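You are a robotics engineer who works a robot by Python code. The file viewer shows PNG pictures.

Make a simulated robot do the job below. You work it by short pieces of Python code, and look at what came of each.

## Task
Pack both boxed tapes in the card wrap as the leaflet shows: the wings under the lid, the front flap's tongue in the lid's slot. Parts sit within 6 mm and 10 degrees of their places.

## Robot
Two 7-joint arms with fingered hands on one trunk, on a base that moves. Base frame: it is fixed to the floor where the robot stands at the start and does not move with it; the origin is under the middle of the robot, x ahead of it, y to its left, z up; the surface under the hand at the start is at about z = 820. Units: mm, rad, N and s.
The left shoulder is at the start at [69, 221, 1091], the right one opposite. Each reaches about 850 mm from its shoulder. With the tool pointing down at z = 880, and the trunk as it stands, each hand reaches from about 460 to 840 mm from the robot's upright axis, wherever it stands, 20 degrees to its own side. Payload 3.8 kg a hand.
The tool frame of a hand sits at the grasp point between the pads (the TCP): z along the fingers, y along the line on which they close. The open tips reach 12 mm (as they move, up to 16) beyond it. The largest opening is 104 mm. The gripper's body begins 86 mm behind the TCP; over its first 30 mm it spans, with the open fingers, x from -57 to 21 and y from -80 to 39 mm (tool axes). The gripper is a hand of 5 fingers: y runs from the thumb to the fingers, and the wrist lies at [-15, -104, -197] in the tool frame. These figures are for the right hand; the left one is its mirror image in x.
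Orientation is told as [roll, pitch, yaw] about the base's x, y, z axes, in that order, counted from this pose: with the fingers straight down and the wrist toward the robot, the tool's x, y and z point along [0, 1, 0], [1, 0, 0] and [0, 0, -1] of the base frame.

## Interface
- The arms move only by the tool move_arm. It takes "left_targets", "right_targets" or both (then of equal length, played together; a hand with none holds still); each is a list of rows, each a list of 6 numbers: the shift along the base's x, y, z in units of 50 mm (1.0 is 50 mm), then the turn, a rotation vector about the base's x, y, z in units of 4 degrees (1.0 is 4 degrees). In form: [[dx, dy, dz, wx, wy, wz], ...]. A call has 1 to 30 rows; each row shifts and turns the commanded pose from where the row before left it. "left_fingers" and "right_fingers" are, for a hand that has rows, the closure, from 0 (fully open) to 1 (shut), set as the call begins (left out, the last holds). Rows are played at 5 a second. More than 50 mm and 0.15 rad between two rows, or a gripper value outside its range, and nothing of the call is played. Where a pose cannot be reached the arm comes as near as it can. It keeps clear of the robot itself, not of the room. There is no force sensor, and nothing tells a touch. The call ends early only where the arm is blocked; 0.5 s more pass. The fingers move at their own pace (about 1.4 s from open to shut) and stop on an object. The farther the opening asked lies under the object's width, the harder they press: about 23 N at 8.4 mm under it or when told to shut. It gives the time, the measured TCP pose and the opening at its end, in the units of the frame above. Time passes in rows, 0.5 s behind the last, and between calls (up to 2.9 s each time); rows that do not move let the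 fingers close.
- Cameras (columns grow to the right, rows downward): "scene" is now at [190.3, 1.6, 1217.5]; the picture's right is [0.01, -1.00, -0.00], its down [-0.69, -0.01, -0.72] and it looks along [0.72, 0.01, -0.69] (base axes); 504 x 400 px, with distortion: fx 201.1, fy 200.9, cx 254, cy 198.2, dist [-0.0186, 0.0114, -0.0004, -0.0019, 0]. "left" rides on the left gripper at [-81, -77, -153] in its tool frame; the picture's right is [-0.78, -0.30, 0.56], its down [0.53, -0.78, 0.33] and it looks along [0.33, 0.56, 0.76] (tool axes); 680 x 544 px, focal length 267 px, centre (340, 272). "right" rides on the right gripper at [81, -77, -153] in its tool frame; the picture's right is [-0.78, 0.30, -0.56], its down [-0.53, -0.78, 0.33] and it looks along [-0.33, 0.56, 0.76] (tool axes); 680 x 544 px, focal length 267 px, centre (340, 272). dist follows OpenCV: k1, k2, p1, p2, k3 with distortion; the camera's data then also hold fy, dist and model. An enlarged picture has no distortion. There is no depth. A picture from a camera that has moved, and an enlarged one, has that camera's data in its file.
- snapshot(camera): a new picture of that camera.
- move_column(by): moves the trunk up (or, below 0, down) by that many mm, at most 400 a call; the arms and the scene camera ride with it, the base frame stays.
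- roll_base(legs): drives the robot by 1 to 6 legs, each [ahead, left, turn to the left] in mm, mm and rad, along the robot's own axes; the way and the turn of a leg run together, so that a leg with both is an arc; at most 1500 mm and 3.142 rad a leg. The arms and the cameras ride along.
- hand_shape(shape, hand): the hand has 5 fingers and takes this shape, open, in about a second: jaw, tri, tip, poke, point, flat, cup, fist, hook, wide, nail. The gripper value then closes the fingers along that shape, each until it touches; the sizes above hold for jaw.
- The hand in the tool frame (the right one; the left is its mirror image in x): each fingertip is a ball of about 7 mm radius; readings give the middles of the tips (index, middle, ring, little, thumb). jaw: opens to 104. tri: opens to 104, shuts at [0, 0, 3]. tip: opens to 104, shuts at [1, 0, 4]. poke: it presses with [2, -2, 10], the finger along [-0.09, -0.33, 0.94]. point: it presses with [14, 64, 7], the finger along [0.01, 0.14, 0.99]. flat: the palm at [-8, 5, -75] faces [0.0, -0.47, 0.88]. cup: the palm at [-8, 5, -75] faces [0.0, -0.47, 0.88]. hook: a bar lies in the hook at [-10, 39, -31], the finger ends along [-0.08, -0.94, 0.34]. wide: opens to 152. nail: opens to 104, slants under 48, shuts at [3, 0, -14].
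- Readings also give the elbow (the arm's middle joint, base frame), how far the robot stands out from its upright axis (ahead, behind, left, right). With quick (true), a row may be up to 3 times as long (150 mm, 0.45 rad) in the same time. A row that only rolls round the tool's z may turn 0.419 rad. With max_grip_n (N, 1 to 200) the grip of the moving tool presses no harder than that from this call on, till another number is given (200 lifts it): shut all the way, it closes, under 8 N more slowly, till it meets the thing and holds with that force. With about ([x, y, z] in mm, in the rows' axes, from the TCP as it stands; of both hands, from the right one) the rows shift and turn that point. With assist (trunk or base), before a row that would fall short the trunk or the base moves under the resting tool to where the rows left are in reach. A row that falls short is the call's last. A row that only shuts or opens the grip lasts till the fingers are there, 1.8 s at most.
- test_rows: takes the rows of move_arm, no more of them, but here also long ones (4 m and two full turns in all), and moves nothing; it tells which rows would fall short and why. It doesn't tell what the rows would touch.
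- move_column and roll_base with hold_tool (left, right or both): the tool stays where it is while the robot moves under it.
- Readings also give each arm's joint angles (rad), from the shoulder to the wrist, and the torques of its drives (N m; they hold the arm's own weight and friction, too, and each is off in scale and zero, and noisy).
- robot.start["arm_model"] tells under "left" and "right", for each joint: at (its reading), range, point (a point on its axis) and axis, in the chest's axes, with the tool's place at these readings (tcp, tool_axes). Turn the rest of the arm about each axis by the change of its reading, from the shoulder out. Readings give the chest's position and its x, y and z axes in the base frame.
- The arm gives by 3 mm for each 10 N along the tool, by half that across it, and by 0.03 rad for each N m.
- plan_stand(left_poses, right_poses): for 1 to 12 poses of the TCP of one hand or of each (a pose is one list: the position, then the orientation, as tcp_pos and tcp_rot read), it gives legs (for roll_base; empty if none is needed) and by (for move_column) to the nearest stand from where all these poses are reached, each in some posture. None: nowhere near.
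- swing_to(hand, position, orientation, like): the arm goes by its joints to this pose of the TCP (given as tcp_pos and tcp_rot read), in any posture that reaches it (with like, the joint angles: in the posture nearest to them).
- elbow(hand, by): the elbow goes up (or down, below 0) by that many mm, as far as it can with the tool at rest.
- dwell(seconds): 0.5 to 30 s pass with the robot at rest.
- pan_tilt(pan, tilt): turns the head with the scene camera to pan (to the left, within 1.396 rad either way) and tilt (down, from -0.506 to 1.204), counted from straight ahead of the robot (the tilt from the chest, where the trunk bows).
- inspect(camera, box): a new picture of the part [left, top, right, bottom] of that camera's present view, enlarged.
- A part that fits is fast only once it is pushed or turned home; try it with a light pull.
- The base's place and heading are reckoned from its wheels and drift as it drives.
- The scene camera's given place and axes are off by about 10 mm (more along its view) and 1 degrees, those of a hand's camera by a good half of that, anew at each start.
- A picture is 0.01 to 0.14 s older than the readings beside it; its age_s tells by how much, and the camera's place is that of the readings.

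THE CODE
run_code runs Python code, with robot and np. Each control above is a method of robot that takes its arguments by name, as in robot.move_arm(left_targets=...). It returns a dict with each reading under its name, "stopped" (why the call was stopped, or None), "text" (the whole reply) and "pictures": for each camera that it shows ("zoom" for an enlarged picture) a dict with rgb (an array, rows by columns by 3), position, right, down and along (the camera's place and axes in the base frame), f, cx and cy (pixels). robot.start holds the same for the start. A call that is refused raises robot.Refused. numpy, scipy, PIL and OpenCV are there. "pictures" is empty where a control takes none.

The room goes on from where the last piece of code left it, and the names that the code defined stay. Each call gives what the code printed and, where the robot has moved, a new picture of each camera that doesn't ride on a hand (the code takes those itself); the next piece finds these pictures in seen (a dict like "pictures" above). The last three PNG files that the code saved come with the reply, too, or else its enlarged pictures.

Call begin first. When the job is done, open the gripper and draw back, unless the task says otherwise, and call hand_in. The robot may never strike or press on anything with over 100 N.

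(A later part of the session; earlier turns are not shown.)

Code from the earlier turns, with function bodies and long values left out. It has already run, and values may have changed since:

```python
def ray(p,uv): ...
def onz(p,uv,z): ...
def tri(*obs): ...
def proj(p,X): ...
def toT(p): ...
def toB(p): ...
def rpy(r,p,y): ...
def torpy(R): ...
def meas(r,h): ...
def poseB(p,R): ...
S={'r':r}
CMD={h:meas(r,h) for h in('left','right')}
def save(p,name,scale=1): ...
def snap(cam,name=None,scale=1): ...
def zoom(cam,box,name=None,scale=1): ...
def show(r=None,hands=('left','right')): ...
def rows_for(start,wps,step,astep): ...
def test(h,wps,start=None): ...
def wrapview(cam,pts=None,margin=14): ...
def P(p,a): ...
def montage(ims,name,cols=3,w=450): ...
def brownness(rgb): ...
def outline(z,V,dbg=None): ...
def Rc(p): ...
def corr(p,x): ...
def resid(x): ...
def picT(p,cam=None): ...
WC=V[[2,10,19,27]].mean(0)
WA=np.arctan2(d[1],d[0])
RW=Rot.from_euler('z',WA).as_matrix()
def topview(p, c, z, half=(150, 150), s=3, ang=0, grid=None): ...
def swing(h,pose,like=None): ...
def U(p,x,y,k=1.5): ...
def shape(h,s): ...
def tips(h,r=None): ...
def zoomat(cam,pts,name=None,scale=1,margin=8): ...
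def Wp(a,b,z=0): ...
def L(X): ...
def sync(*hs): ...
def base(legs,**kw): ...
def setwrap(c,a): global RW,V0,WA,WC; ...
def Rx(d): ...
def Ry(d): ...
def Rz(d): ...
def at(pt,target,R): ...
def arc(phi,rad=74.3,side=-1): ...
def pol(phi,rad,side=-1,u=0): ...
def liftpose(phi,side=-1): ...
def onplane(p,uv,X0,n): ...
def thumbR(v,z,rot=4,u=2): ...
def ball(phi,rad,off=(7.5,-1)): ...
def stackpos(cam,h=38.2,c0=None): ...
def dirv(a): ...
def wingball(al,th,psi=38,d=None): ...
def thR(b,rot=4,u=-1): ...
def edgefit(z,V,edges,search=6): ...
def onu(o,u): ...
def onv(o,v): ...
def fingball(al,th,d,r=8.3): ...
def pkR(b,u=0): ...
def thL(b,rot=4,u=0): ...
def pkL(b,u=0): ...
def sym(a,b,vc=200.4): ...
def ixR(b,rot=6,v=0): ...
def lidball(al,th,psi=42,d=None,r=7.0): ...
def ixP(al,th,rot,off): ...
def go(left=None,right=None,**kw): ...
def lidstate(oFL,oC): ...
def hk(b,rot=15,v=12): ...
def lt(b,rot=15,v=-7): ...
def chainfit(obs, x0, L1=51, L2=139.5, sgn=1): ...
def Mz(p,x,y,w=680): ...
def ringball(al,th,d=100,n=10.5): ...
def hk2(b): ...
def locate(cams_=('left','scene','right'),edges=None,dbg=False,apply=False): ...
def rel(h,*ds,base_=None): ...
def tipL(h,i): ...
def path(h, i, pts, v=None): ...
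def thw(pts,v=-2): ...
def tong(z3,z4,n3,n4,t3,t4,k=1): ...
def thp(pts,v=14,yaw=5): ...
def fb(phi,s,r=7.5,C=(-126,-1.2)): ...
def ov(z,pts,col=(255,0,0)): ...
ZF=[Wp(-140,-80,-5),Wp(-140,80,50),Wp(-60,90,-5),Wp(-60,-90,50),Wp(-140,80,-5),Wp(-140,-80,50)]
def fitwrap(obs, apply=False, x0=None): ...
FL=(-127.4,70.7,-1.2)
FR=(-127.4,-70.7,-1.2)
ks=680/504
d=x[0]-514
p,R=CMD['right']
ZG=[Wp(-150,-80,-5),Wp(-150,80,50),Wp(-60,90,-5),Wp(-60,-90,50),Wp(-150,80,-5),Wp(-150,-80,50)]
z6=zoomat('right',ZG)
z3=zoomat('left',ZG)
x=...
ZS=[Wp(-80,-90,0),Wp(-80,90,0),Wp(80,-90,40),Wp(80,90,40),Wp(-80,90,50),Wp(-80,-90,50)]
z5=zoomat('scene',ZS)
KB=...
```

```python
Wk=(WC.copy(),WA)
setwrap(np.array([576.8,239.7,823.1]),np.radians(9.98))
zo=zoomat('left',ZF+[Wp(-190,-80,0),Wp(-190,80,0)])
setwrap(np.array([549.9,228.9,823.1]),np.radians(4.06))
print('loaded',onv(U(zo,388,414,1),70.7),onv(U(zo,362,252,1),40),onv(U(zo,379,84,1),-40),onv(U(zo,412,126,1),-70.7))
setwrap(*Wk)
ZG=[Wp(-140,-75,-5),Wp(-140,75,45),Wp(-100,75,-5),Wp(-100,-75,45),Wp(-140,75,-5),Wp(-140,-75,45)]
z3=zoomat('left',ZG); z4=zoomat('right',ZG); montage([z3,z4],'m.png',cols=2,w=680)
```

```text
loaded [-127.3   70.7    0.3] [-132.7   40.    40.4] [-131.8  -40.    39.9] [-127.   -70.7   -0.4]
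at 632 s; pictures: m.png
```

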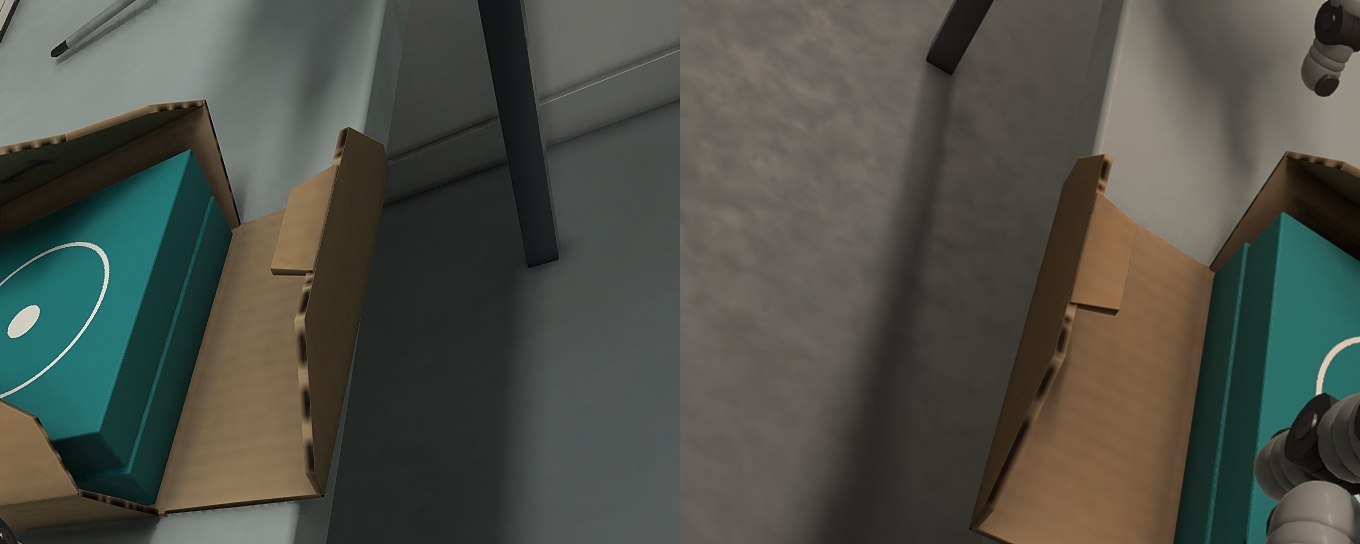

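```python
base([[-45,0,0]],hold_tool='both')
PT_L=np.array(S['r']['left_fingertips'][0]); PT_R=np.array(S['r']['right_fingertips'][0])
print(S['r']['left_fingertips'],S['r']['right_fingertips'])
RL=lambda: RW@Rx(4)@rpy(0,0,80)
RA=lambda p=-4,y=-35: RW@Rz(y)@Ry(p)@rpy(0,0,0)
RBf=lambda p=-55,y=28: RW@Rz(y)@Ry(p)@rpy(0,0,0)
wr=[at(PT_R,Wp(-40,-130,150),RL()),at(PT_R,Wp(62,-110,135),RL()),at(PT_R,Wp(62,-45,120),RL()),at(PT_R,Wp(-5,-45,57),RL())]
wb=[at(PT_R,Wp(-20,-60,110),RL()),at(PT_R,Wp(-150,-90,110),RBf(-20,50)),at(PT_R,Wp(-165,0,20),RBf()),at(PT_R,Wp(-150,0,-14),RBf()),at(PT_R,Wp(-116,0,16),RBf()),at(PT_R,Wp(-79,0,42),RBf(-45)),at(PT_R,Wp(-35,0,62),RBf(-40))]
print(test('right',wr+wb))
print(test('left',[at(PT_L,Wp(-60,130,130),RA()),at(PT_L,Wp(110,20,100),RA()),at(PT_L,Wp(105,20,33),RA()),at(PT_L,Wp(70,20,33),RA())]))
ZS=[Wp(-135,-90,0),Wp(-135,90,0),Wp(110,-90,40),Wp(110,90,40),Wp(10,70,150),Wp(10,-70,150)]
z3=zoomat('left',ZS); z4=zoomat('right',ZS); z5=zoomat('scene',ZS)
KK=lambda:[Wp(*FL),Wp(*FR),Wp(-70.7,70.7,0),Wp(-70.7,-70.7,0)]
montage([ov(z,KK()) for z in (z3,z4,z5)],'m.png',cols=2,w=680)
```

```text
base [-120.   213.9] 0.92 None [622.0, 335.0, 530.0, 528.0]
[[-14.0, 61.4, 0.0], [10.0, -6.4, -58.5], [25.0, -9.2, -61.7], [36.6, -9.1, -66.2], [-17.9, 31.0, -27.6]] [[13.2, 63.6, -0.4], [-9.9, -6.5, -56.4], [-25.3, -9.9, -62.3], [-36.9, -9.7, -66.1], [18.7, 31.4, -26.3]]
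every row is in reach
right fingertips at the last pose, as now bent (base frame): [[617.0, 468.0, 884.0], [533.0, 428.0, 883.0], [530.0, 412.0, 886.0], [530.0, 400.0, 888.0], [576.0, 464.0, 884.0]]
every row is in reach
left fingertips at the last pose, as now bent (base frame): [[725.0, 454.0, 856.0], [699.0, 527.0, 909.0], [709.0, 539.0, 913.0], [719.0, 545.0, 918.0], [702.0, 478.0, 881.0]]
at 634 s; pictures: scene, m.png
```

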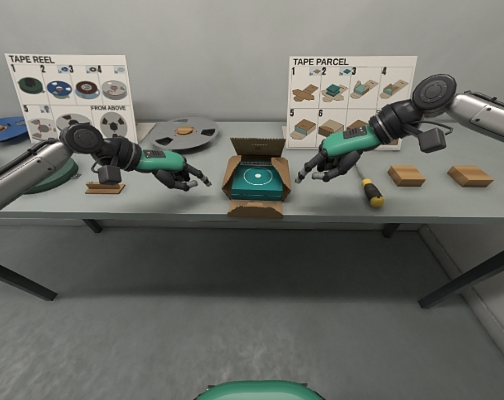

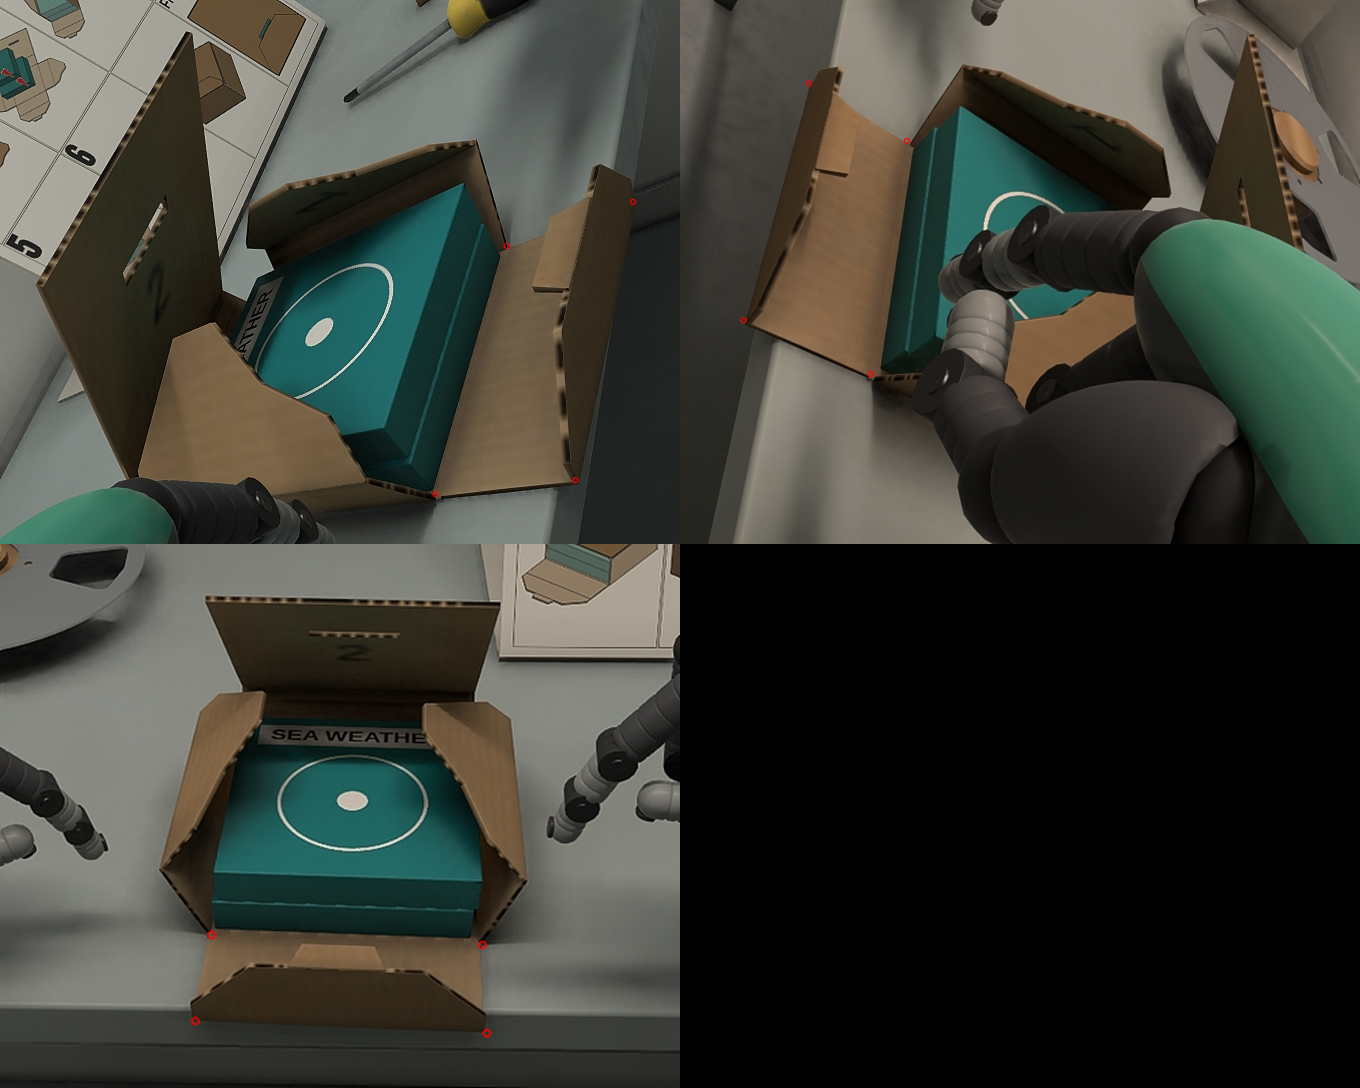

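```python
print(onv(U(z3,38,284,1),70),onv(U(z3,189,33,1),-70),onv(U(z4,572,35,1),70))
go(left=rel('left',[0,25,25]),quiet=True)
go(right=[at(PT_R,Wp(-40,-135,140),RL()),at(PT_R,Wp(68,-115,135),RL()),at(PT_R,Wp(68,-42,120),RL())],quiet=True); sync('right')
go(right=[at(PT_R,Wp(*q),RL()) for q in [(52,-42,110),(34,-42,97),(18,-42,82)]],step=6)
z3=zoomat('left',ZS); z4=snap('right'); z5=zoomat('scene',ZS)
montage([ov(z,KK()) for z in (z3,z4,z5)],'m.png',cols=2,w=680)
```

```text
[  8.8  70.  144.1] [  7.5 -70.  143.7] [ 10.7  70.  144.3]
SHORT right [ -9.  -72.9  13. ] time_s: 636.9
left_tcp_pos: [626.5, 682.5, 895.9]
left_tcp_rot: [-0.003, -0.136, -1.237]
left_gripper_width: 0.0
left_shape: point
left_fingertips: [[-14.0, 61.4, 0.0], [10.0, -6.4, -58.5], [25.0, -9.2, -61.7], [36.6, -9.1, -66.2], [-17.9, 31.0, -27.6]]
left_joint angles: [1.105, 1.014, -0.761, 1.70
Traceback (most recent call last):
  File "code155", line 3, in <module>
    go(right=[at(PT_R,Wp(-40,-135,140),RL()),at(PT_R,Wp(68,-115,135),RL()),at(PT_R,Wp(68,-42,120),RL())],quiet=True); sync('right')
    ~~^^^^^^^^^^^^^^^^^^^^^^^^^^^^^^^^^^^^^^^^^^^^^^^^^^^^^^^^^^^^^^^^^^^^^^^^^^^^^^^^^^^^^^^^^^^^^^^^^^^^^^^^^^^^^^
  File "code84", line 7, in go
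    print('SHORT',h,meas(r,h)[0]-CMD[h][0],r['text'][:300]); sync(h); raise RuntimeError('fell short')
                                                                      ^^^^^^^^^^^^^^^^^^^^^^^^^^^^^^^^
RuntimeError: fell short
at 637 s; pictures: scene
```

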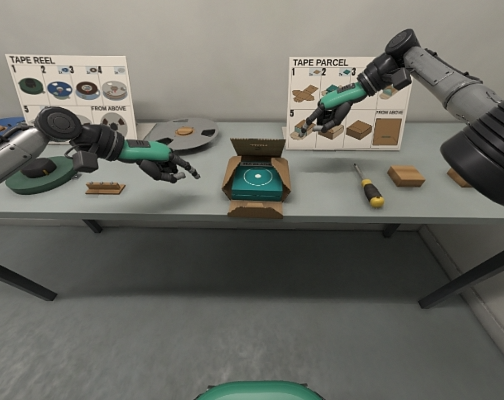

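```python
print([l for l in S['r']['text'].split('\n') if 'reach' in l or 'joint angles' in l]); sync()
RL=lambda: RW@Rz(-28)@Rx(3)@Ry(0)@rpy(0,0,90)
wr=[at(PT_R,Wp(66,-100,130),RL()),at(PT_R,Wp(66,-50,120),RL())]+[at(PT_R,Wp(*q),RL()) for q in [(52,-50,110),(34,-50,97),(18,-50,82),(-5,-50,57)]]
print(test('right',wr))
```

```text
['left_joint angles: [1.105, 1.014, -0.761, 1.705, 1.637, -1.131, -0.531]', 'right_joint angles: [1.81, 0.234, -1.15, 0.185, 1.859, -1.545, -1.351]', 'right hand out of reach, approached as far as the arm can: row 9 (row 9: the arm is stretched; short by 4.0 mm and 0.0 rad)']
every row is in reach
right fingertips at the last pose, as now bent (base frame): [[630.0, 410.0, 882.0], [595.0, 342.0, 935.0], [603.0, 329.0, 941.0], [611.0, 320.0, 944.0], [603.0, 390.0, 907.0]]
at 637 s; pictures: scene
```

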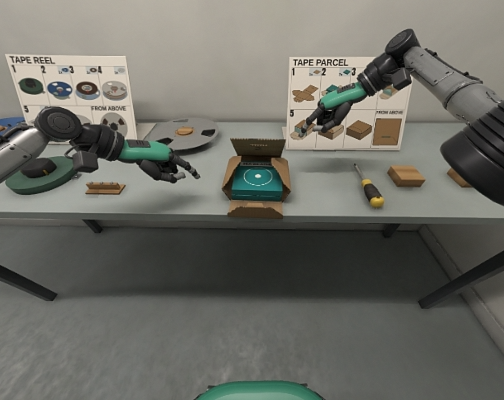

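```python
go(right=wr[:2],quiet=True); sync('right')
go(right=wr[2:5],step=6)
z3=zoomat('left',ZS); z4=snap('right'); z5=zoomat('scene',ZS)
montage([ov(z,KK()) for z in (z3,z4,z5)],'m.png',cols=2,w=680)
```

```text
right p [514.2 101.4 904.7] rpy [ 0.2 -3.7 58.2] w 96.0 point err [1.6 0.7 3.3] rot err [ 0.7 -0.2 -0.3] q [1.649, 0.733, -1.377, 1.381, 1.745, -1.004, -0.442]
at 642 s; pictures: scene, m.png
```

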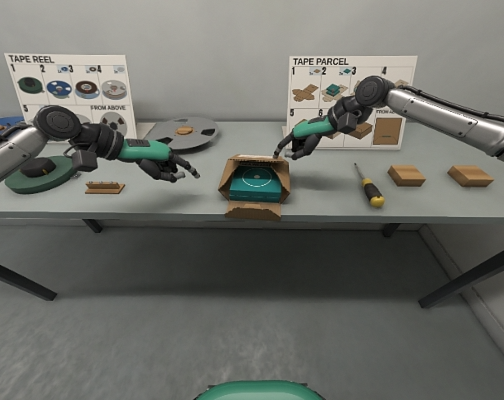

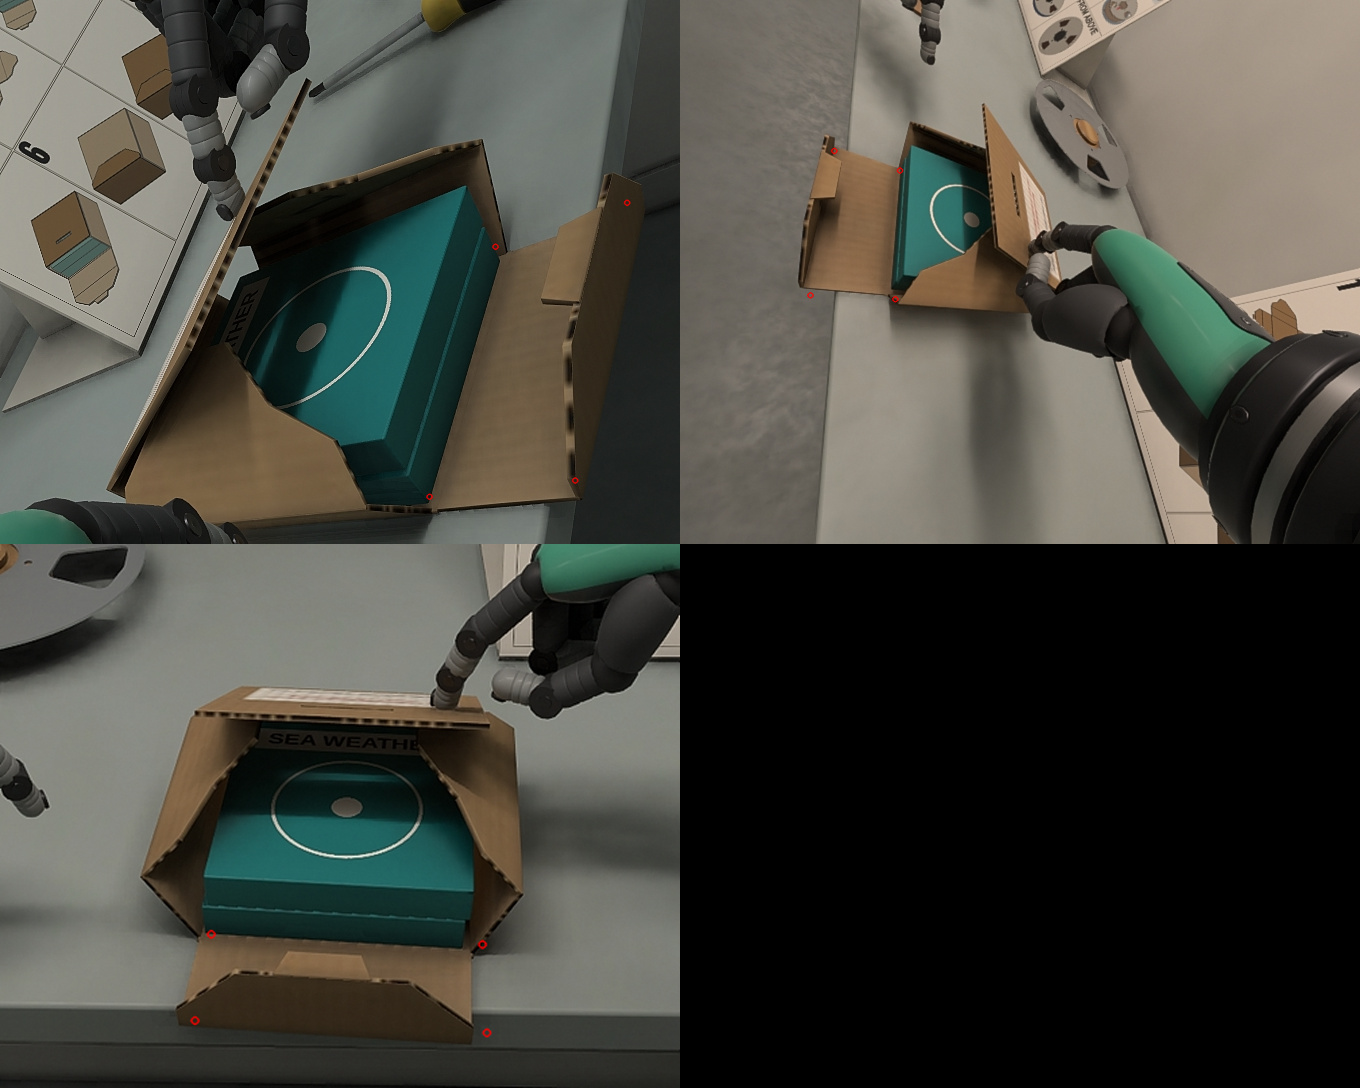

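```python
x=fitwrap([(FL,U(z3,581,497,1)),(FR,U(z3,643,200,1)),(FL,U(z5,178,482,ks)),(FR,U(z5,473,498,ks)),((-70.7,70.7,0),U(z3,434,512,1))],x0=[515,215,-80])
assert abs(x[0]-517)<15 and abs(x[1]-215)<20
setwrap(np.array([x[0],x[1],823.1]),x[2]/1000)
print('ridge',onv(U(z3,108,489,1),70),'tip',onv(U(z3,309,80,1),-70),tipL('right',0))
ZR=[Wp(0,40,30),Wp(0,100,100),Wp(110,100,0),Wp(110,40,80)]
za=zoomat('left',ZR,'z1.png',1.3); zb=zoomat('scene',[Wp(-70,-100,30),Wp(-70,100,30),Wp(100,100,60),Wp(100,-100,60)],'z2.png',2)
```

```text
fit [513.3 217.1] -5.0 res mm [ 2.  -0.8  2.   3.5  0.2 -3.6 -0.5 -2.6  1.2 -2.2]
ridge [98.9 70.  40.9] tip [-25.1 -70.  105.2] [ 28.8 -51.1  86.9]
at 642 s; pictures: z1.png, z2.png
```

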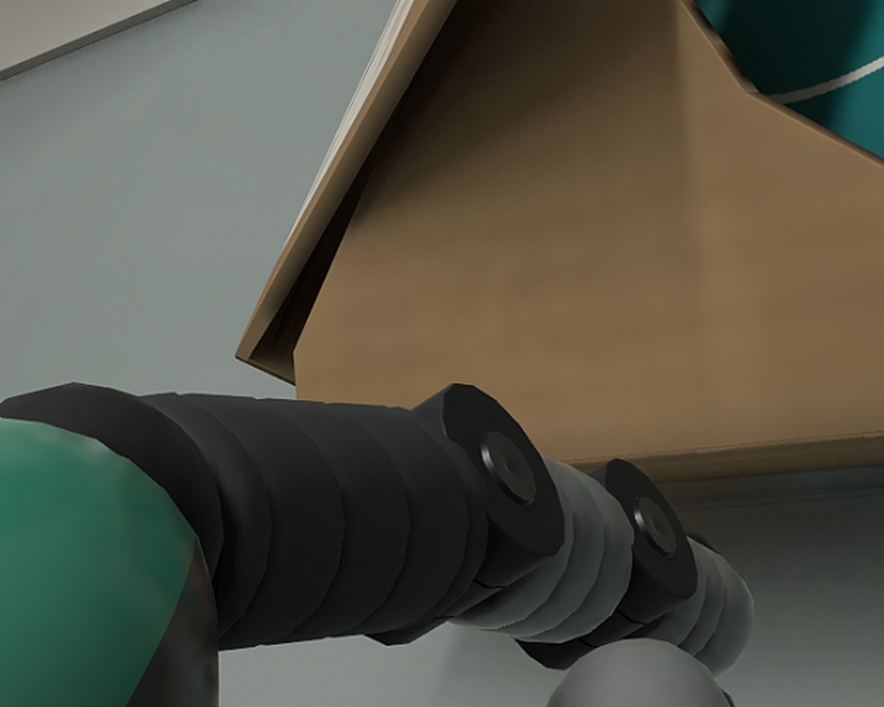

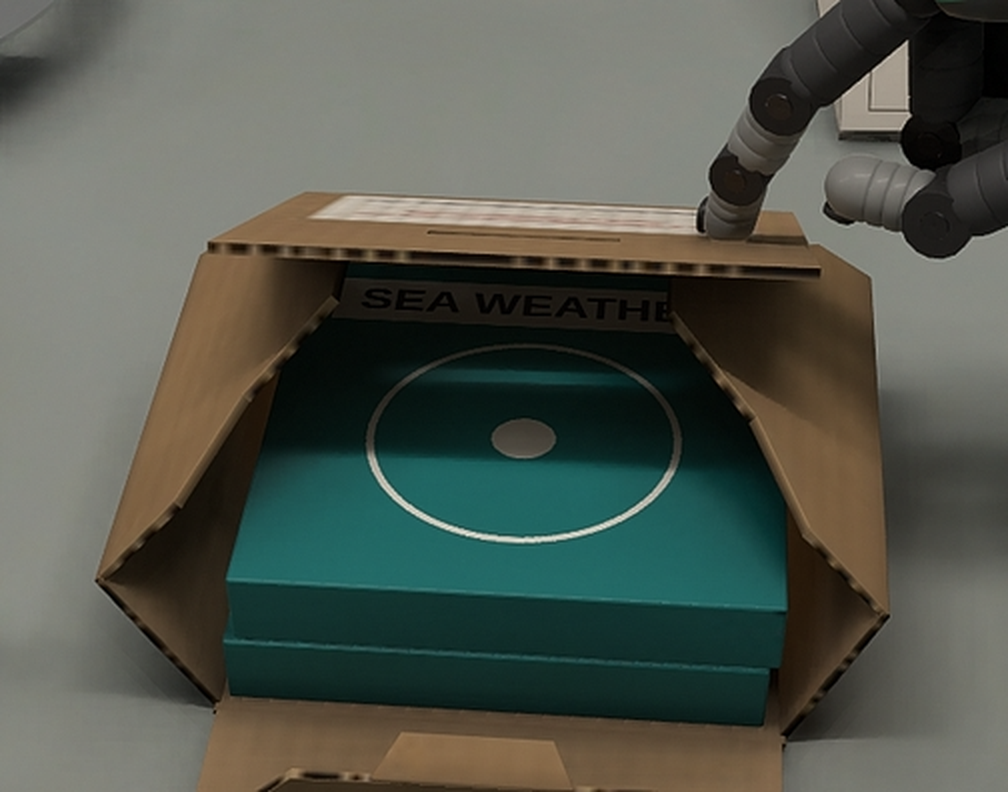

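```python
R_=CMD['right'][1]; t=tipL('right',0)
go(right=rel('right',[-9,0,-14],[-5,0,-10]),step=3.5)
print(tipL('right',0))
ZS=[Wp(-135,-90,0),Wp(-135,90,0),Wp(100,-90,40),Wp(100,90,0),Wp(10,70,90),Wp(10,-70,90)]
z3=zoomat('left',ZS); z4=zoomat('right',ZS); z5=zoomat('scene',ZS)
montage([ov(z,KK()) for z in (z3,z4,z5)],'m.png',cols=2,w=680)
```

```text
right p [499.  104.3 881.6] rpy [ 0.2 -3.9 58.4] w 0.1 point err [0.3 2.4 4.2] rot err [ 0.9 -0.3  0. ] q [1.604, 0.771, -1.386, 1.454, 1.716, -0.955, -0.421]
[ 11.2 -51.1  62.6]
at 644 s; pictures: scene, m.png
```

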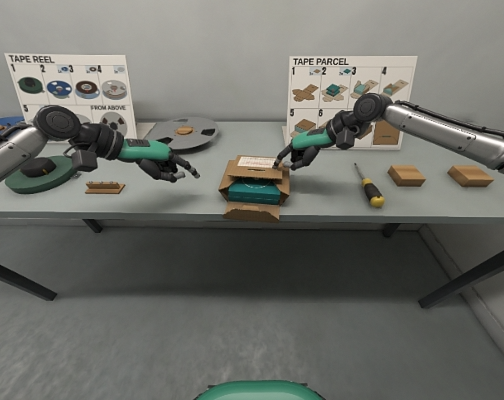

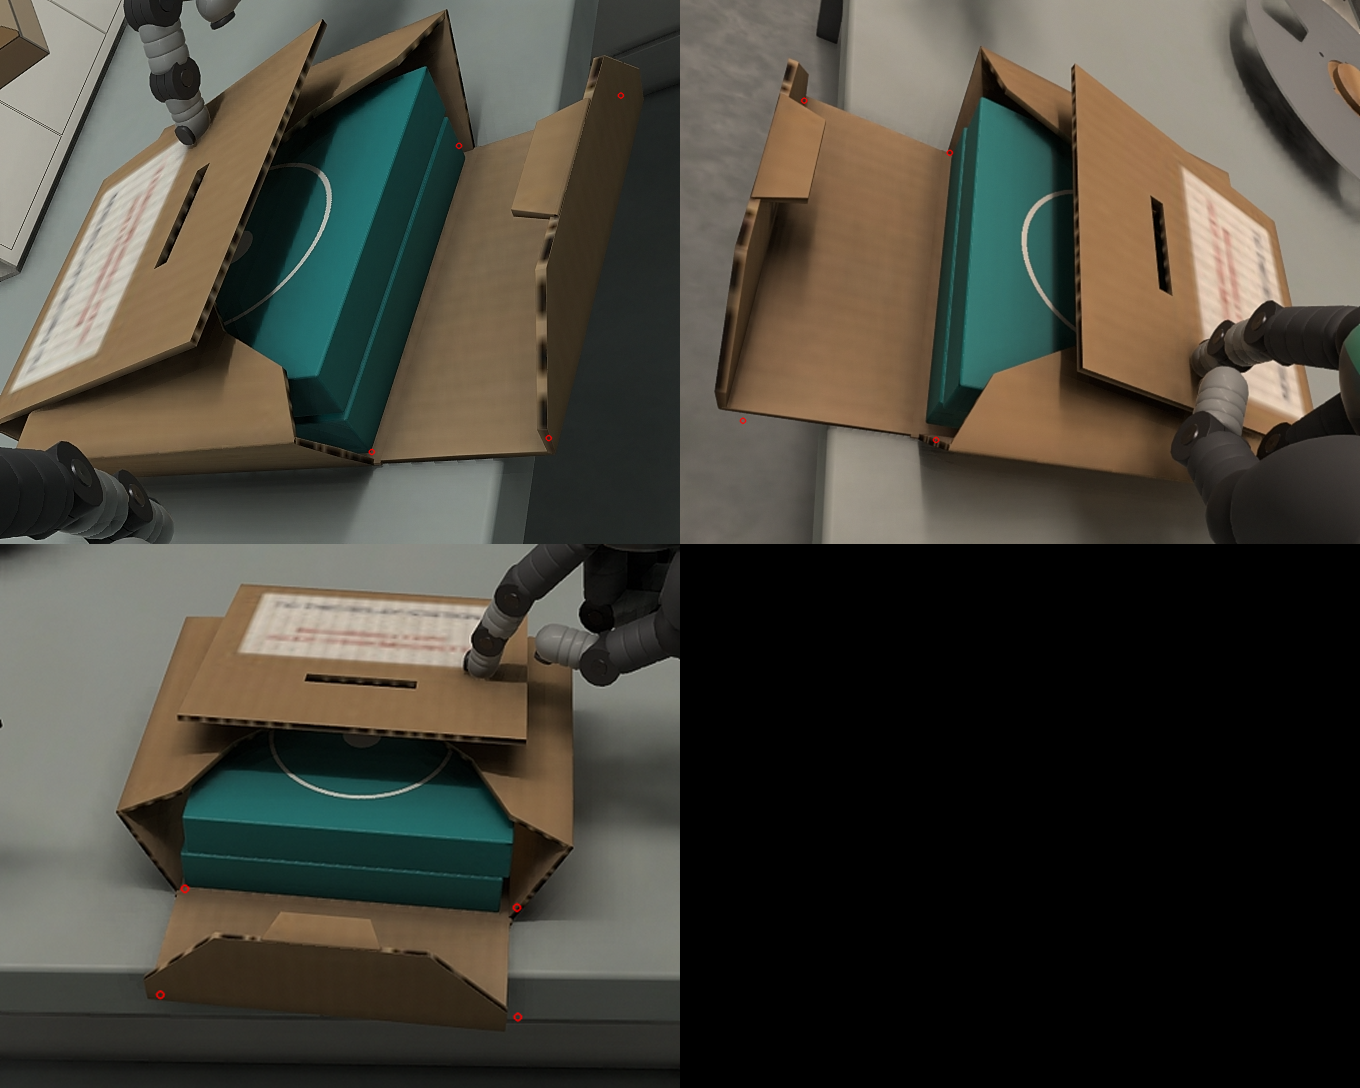

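```python
x=fitwrap([(FL,U(z3,551,452,1)),(FR,U(z3,640,90,1)),(FL,U(z5,148,454,ks)),(FR,U(z5,505,487,ks)),((-70.7,70.7,0),U(z3,379,463,1)),(FR,U(z4,38,406,1))],x0=[515,215,-80])
assert abs(x[0]-512)<15 and abs(x[1]-215)<20
setwrap(np.array([x[0],x[1],823.1]),x[2]/1000)
p,R=meas(S['r'],'right')
for n,a,b in [('IP',(598,121),(517,444)),('tip',(556,96),(542,392)),('ix',(481,120),(527,360))]:
    X,e=tri(U(z5,*a,ks),U(z4,*b,1)); print(n,(X-p)@R,e)
print(S['r']['right_fingertips'])
for n,a,b in [('lidL',(179,173),(393,66)),('lidR',(526,195),(400,370)),('ridgeL',(241,42),(594,219)),('wallL',(117,267),(301,46)),('wallR',(573,304),(271,449))]:
    X,e=tri(U(z5,*a,ks),U(z4,*b,1)); print(n,L(X),e)
print(tipL('right',0))
```

```text
fit [508.1 218.3] -6.63 res mm [ 2.1 -1.   1.1  2.8 -0.2 -2.4  0.5 -3.4 -0.2 -2.  -1.  -0.8]
IP [ 19.1  10.6 -24. ] [0.7 0.7]
tip [ 17.9  30.3 -26.7] [0.9 0.9]
ix [13.4 63.1  2.5] [0.3 0.3]
[[13.9, 63.0, 0.2], [-9.9, -6.5, -56.4], [-25.3, -9.9, -62.3], [-36.9, -9.7, -66.1], [18.7, 31.4, -26.3]]
lidL [-37.   70.   65.6] [0.1 0.1]
lidR [-37.9 -71.3  66. ] [0.7 0.7]
ridgeL [98.6 69.6 41.1] [0.2 0.2]
wallL [-67.1  92.3  39.4] [0.3 0.3]
wallR [-67.9 -92.1  37.9] [0.6 0.6]
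[ 18.  -51.4  62.6]
at 644 s; pictures: none, as the robot has not moved
```

```python
RA=lambda p=0,y=-25: RW@Rz(y)@Ry(p)@rpy(0,0,0)
wl=[at(PT_L,Wp(-40,130,120),RA(0,-45)),at(PT_L,Wp(90,50,110),RA()),at(PT_L,Wp(114,5,80),RA())]
tx=test('left',wl+[at(PT_L,Wp(112,5,30),RA())]); print(tx)
assert 'every row' in tx
go(left=wl,quiet=True); sync('left')
go(left=[at(PT_L,Wp(112,5,42),RA())],step=8)
print(L(tips('left')[[0,4]]))
ZS=[Wp(-80,-90,0),Wp(-80,90,0),Wp(120,-90,40),Wp(120,90,0),Wp(10,70,90),Wp(10,-70,90)]
z3=zoomat('left',ZS); z4=zoomat('right',ZS); z5=snap('scene')
montage([z3,z4],'m.png',cols=2,w=680)
```

```text
every row is in reach
left fingertips at the last pose, as now bent (base frame): [[749.0, 430.0, 852.0], [718.0, 496.0, 910.0], [726.0, 508.0, 914.0], [736.0, 516.0, 919.0], [724.0, 449.0, 879.0]]
left p [575.7 253.7 864.6] rpy [  0.1  -0.1 -31.7] w 0.0 point err [ 0.7 -0.7 -0.5] rot err [ 0.  -0.2 -0.1] q [1.443, 0.286, -1.056, 1.072, 1.023, -1.117, 0.096]
[[113.9   4.2  41.4]
 [ 83.5  13.6  69.1]]
at 648 s; pictures: scene, m.png
```

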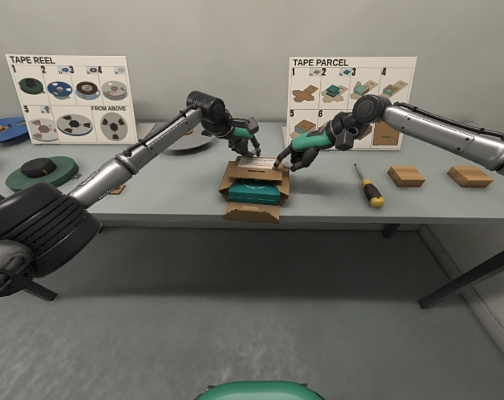

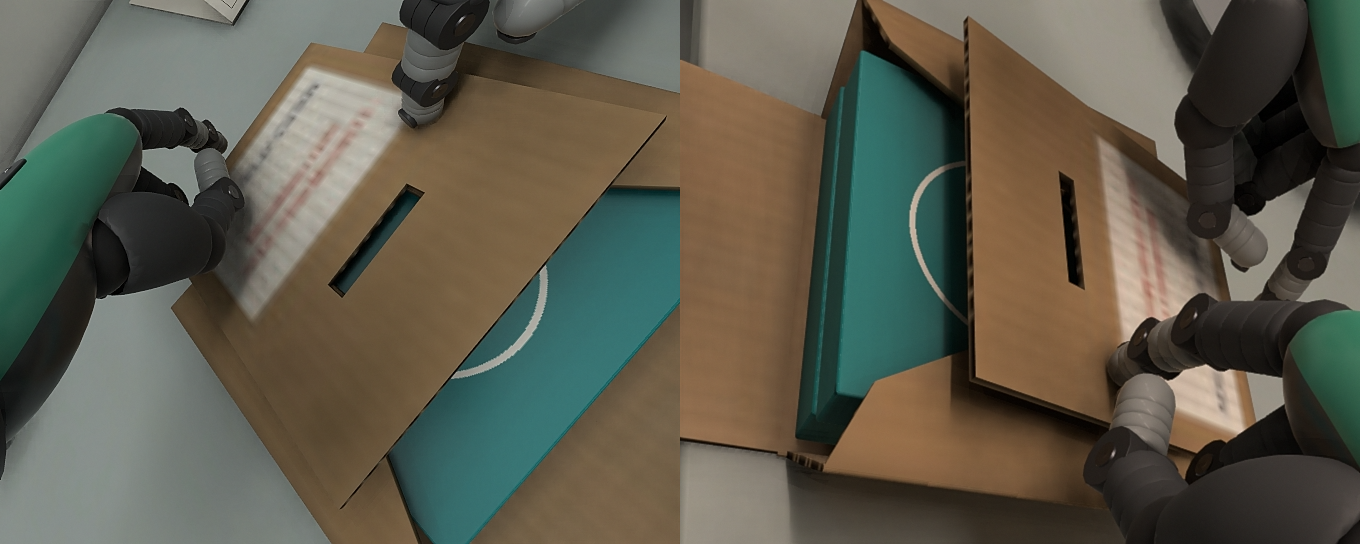

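```python
go(left=rel('left',[-4,0,-7],[-1,0,-6]),step=3)
print(L(tips('left')[[0,4]]),S['r']['left_fingertips'])
go(right=rel('right',[1,0,8],[3,0,14]),step=2.2,quiet=True)
go(right=rel('right',[0,-25,25]),quiet=True)
show(); print(L(tips('left')[[0,4]]),S['r']['left_fingertips'])
z3=zoomat('left',ZS); z4=zoomat('right',ZS); z5=zoomat('scene',ZS)
montage([z3,z4,z5],'m.png',cols=2,w=680)
```

```text
left p [569.8 255.8 854.3] rpy [  0.1  -0.2 -31.7] w 0.0 point err [-0.2  0.8  2.2] rot err [-0.  -0.3 -0.1] q [1.414, 0.307, -1.059, 1.112, 1.007, -1.105, 0.117]
[[108.2   5.   32. ]
 [ 77.3  15.1  58.9]] [[-14.0, 63.1, -0.6], [10.0, -6.4, -58.5], [25.0, -9.2, -61.7], [36.6, -9.1, -66.2], [-17.9, 31.0, -27.6]]
left p [570.3 253.8 855.7] rpy [ -0.1  -0.2 -31.7] w 0.0 point err [ 0.3 -1.2  3.6] rot err [-0.2 -0.1 -0.1] q [1.415, 0.305, -1.058, 1.11, 1.011, -1.105, 0.115]
right p [499.2  76.4 924.6] rpy [ 0.  -3.4 58.5] w 95.9 point err [-0.5 -0.3  0.2] rot err [ 0.3 -0.2  0.1] q [1.653, 0.81, -1.333, 1.443, 1.758, -1.063, -0.45]
[[109.4   3.6  33.3]
 [ 78.2  13.2  60.3]] [[-13.3, 63.3, -0.5], [10.0, -6.4, -58.5], [25.0, -9.2, -61.7], [36.6, -9.1, -66.2], [-17.9, 31.0, -27.6]]
at 653 s; pictures: scene, m.png
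```

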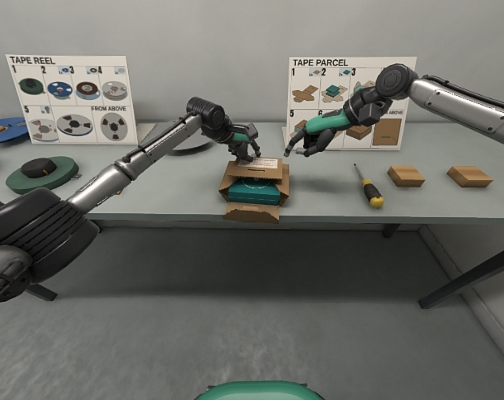

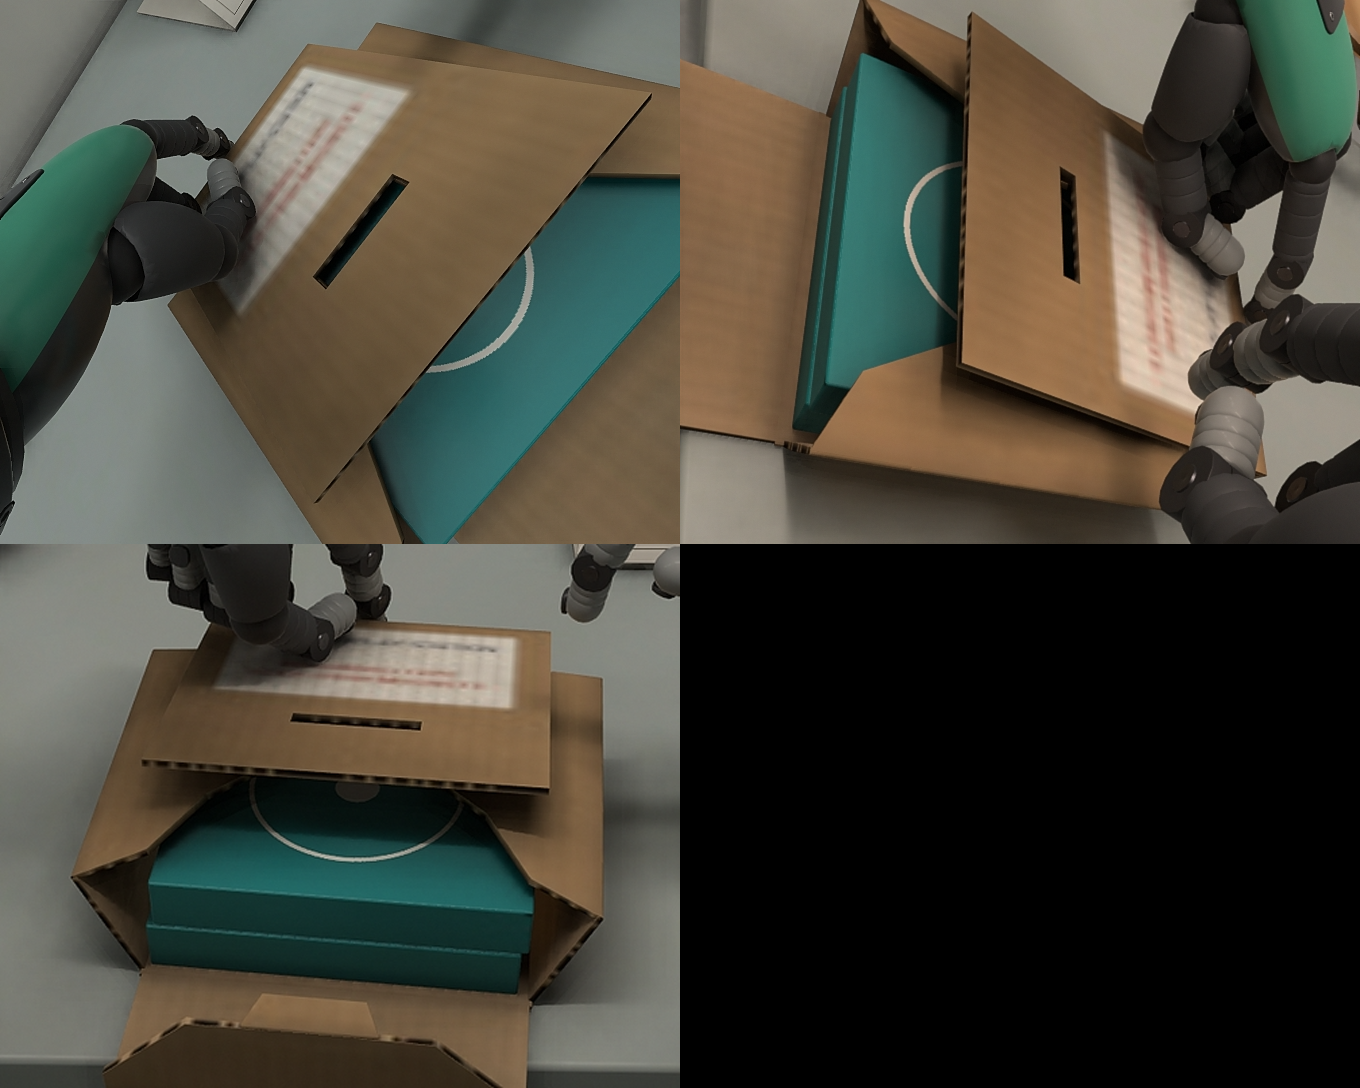

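```python
RQ=RW@Rz(-38)@Rx(3)@rpy(0,0,90)
wr=[at(PT_R,Wp(-70,-95,100),RQ),at(PT_R,Wp(-91,-60,65),RQ),at(PT_R,Wp(-91,-55,16),RQ)]
tx=test('right',wr); assert 'every row' in tx, tx
go(right=wr,step=18,quiet=True); sync('right')
t=tipL('right',0); print(t)
go(right=rel('right',np.array([-90,-54,-3])-t),step=4)
print(tipL('right',0))
go(left=rel('left',[-8,0,1],[-8,0,1]),step=2.5)
print(L(tips('left')[[0,4]]),S['r']['left_fingertips'][0],tipL('right',0))
ZS=[Wp(-130,-90,0),Wp(-130,90,0),Wp(110,-90,40),Wp(110,90,0),Wp(10,70,80),Wp(10,-70,80)]
z3=zoomat('left',ZS); z4=zoomat('right',ZS); z5=zoomat('scene',ZS)
montage([ov(z,KK()) for z in (z3,z4,z5)],'m.png',cols=2,w=680)
```

```text
[-90.6 -54.6  16.5]
right p [378.  120.5 822.2] rpy [ 0.1 -4.5 45.2] w 0.2 point err [-0.1  1.2  5. ] rot err [ 1.  -0.9 -0.1] q [1.529, 1.042, -1.543, 2.079, 1.124, -0.782, 0.379]
[-90.2 -53.    3.6]
left p [554.1 257.1 857.9] rpy [ -0.1  -0.5 -31.5] w 95.9 point err [0.  0.2 3.8] rot err [-0.3 -0.4  0.1] q [1.408, 0.372, -1.084, 1.232, 1.011, -1.117, 0.187]
[[93.1  5.2 35.9]
 [60.7 14.9 62.1]] [-13.3, 63.3, -0.5] [-89.9 -52.7   3.6]
at 659 s; pictures: scene, m.png
```

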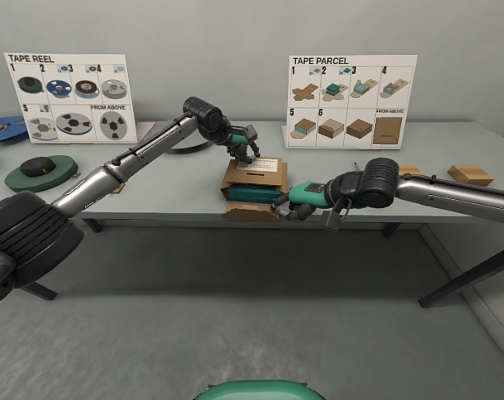

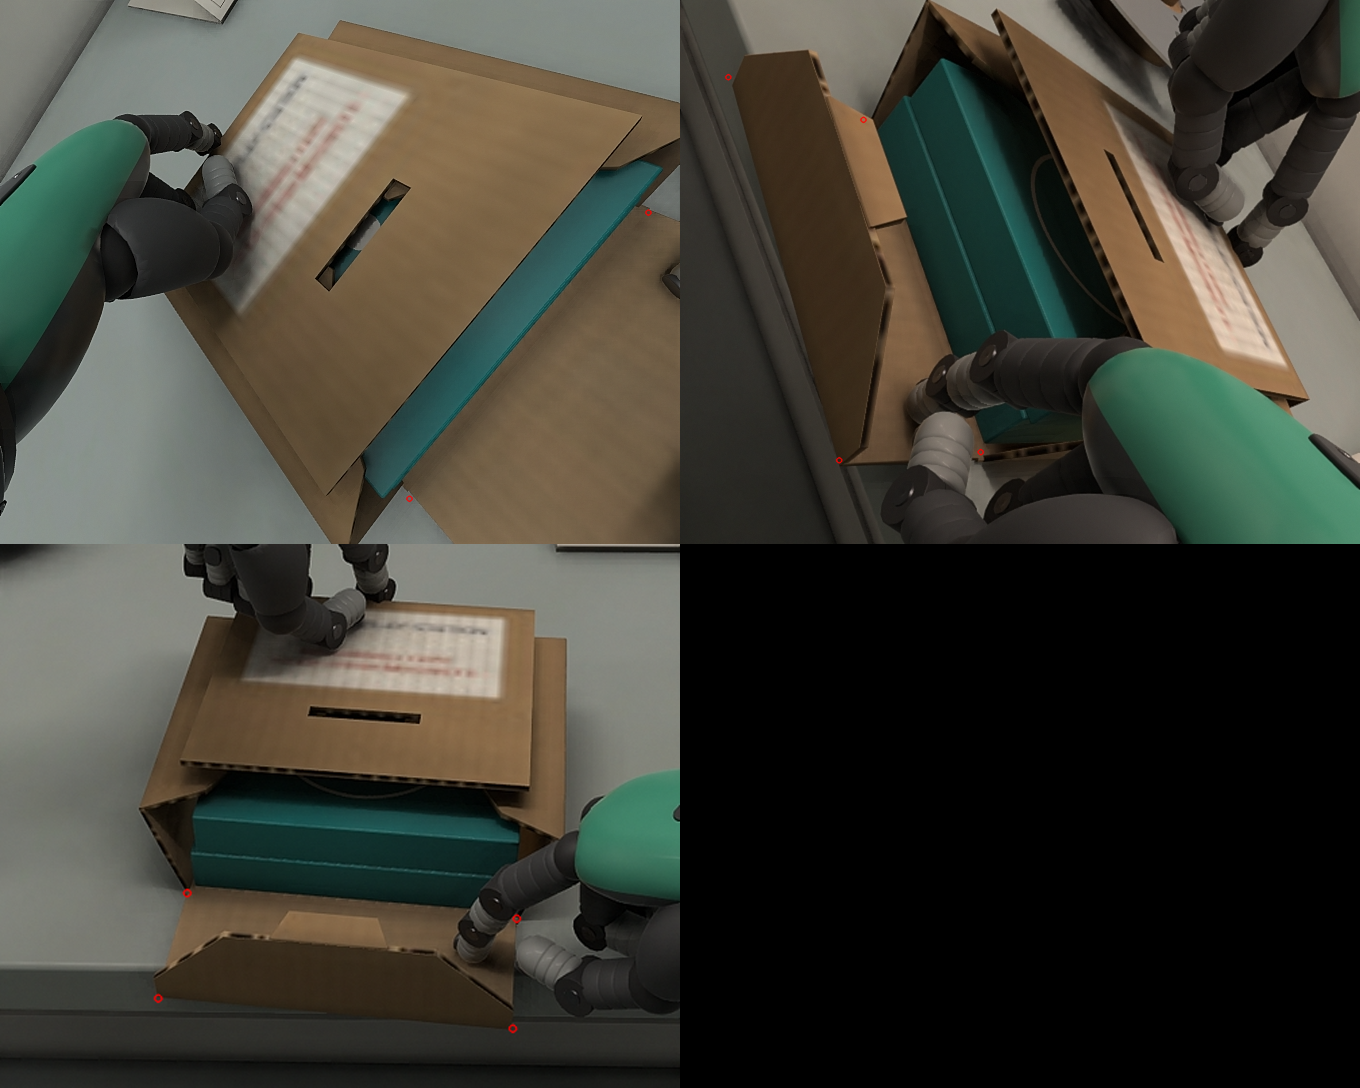

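```python
go(left=rel('left',[-7,0,0],[-6,0,-0.5]),step=2)
print(L(tips('left')[[0,4]]),S['r']['left_fingertips'][0],tipL('right',0))
z3=zoomat('left',ZS); z4=zoomat('right',ZS); z5=zoomat('scene',ZS)
montage([ov(z,KK()) for z in (z3,z4,z5)],'m.png',cols=2,w=680)
```

```text
left p [541.9 258.4 858.5] rpy [ -0.1  -0.9 -31.3] w 0.1 point err [0.8 0.  4.9] rot err [-0.5 -0.7  0.3] q [1.389, 0.41, -1.08, 1.311, 0.997, -1.133, 0.225]
[[81.   5.2 36.9]
 [49.3 14.8 63.5]] [-13.3, 63.3, -0.5] [-90.  -52.5   3.9]
at 662 s; pictures: scene, m.png
```

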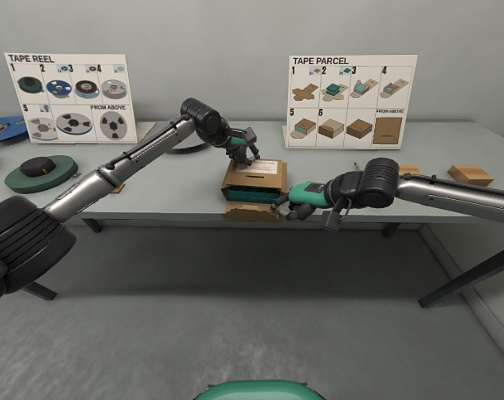

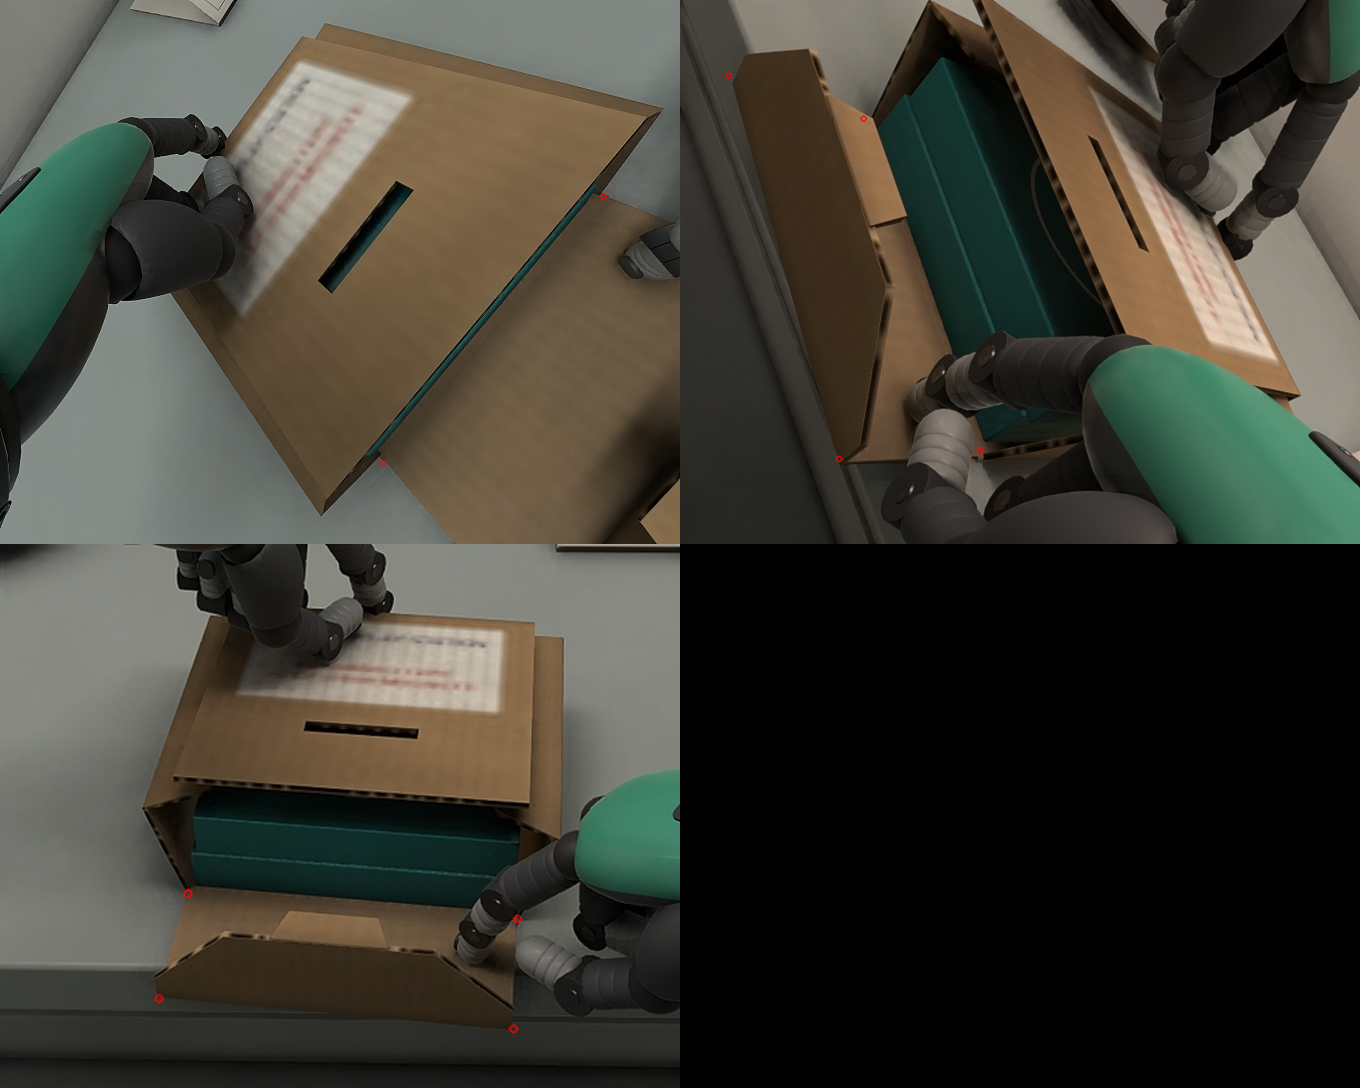

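```python
def T2(lst,za,zb,ka=1,kb=1):
    for n,a,b in lst:
        X,e=tri(U(za,*a,ka),U(zb,*b,kb)); print(n,L(X),e.round(1)[0])
T2([('lidR',(646,117),(529,257)),('lidL',(326,502),(174,232)),('ridgeR',(303,37),(535,79)),('wallL',(321,515),(143,262)),('wallR',(663,108),(560,292)),('wallRback',(326,24),(564,94)),('slotRfront',(414,189),(417,194)),('slotLfront',(332,293),(304,186)),('slotRback',(398,180),(419,186)),('baseL',(378,456),(187,346))],z3,z5,1,ks)
```

```text
lidR [-68.8 -70.9  61.6] 0.5
lidL [-67.9  70.6  60.8] 0.3
ridgeR [ 67.7 -71.6  50.9] 0.0
wallL [-67.9  85.   42.8] 0.4
wallR [-69.7 -84.5  45. ] 0.5
wallRback [ 65.2 -85.7  45.1] 0.1
slotRfront [-31.3 -24.6  58.6] 0.7
slotLfront [-30.5  23.   57.9] 0.5
slotRback [-24.4 -24.9  57.3] 0.8
baseL [-67.9  72.1  -5.2] 0.0
at 662 s; pictures: none, as the robot has not moved
```

```python
go(left=rel('left',[0.5,0,-4.5]),step=1.2)
print(L(tips('left')[[0,4]]),S['r']['left_fingertips'][4],tipL('right',0))
z3=zoomat('left',ZS); z4=zoomat('right',ZS); z5=zoomat('scene',ZS)
montage([ov(z,KK()) for z in (z3,z4,z5)],'m.png',cols=2,w=680)
```

```text
left p [541.5 257.9 855.5] rpy [ -0.2  -0.9 -31.5] w 96.1 point err [-0.1 -0.4  6.4] rot err [-0.6 -0.6  0.1] q [1.384, 0.41, -1.08, 1.309, 0.995, -1.122, 0.223]
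[[79.2  4.2 33.2]
 [48.1 14.7 58.8]] [-17.8, 30.0, -25.9] [-90.2 -52.8   3.5]
at 663 s; pictures: scene, m.png
```

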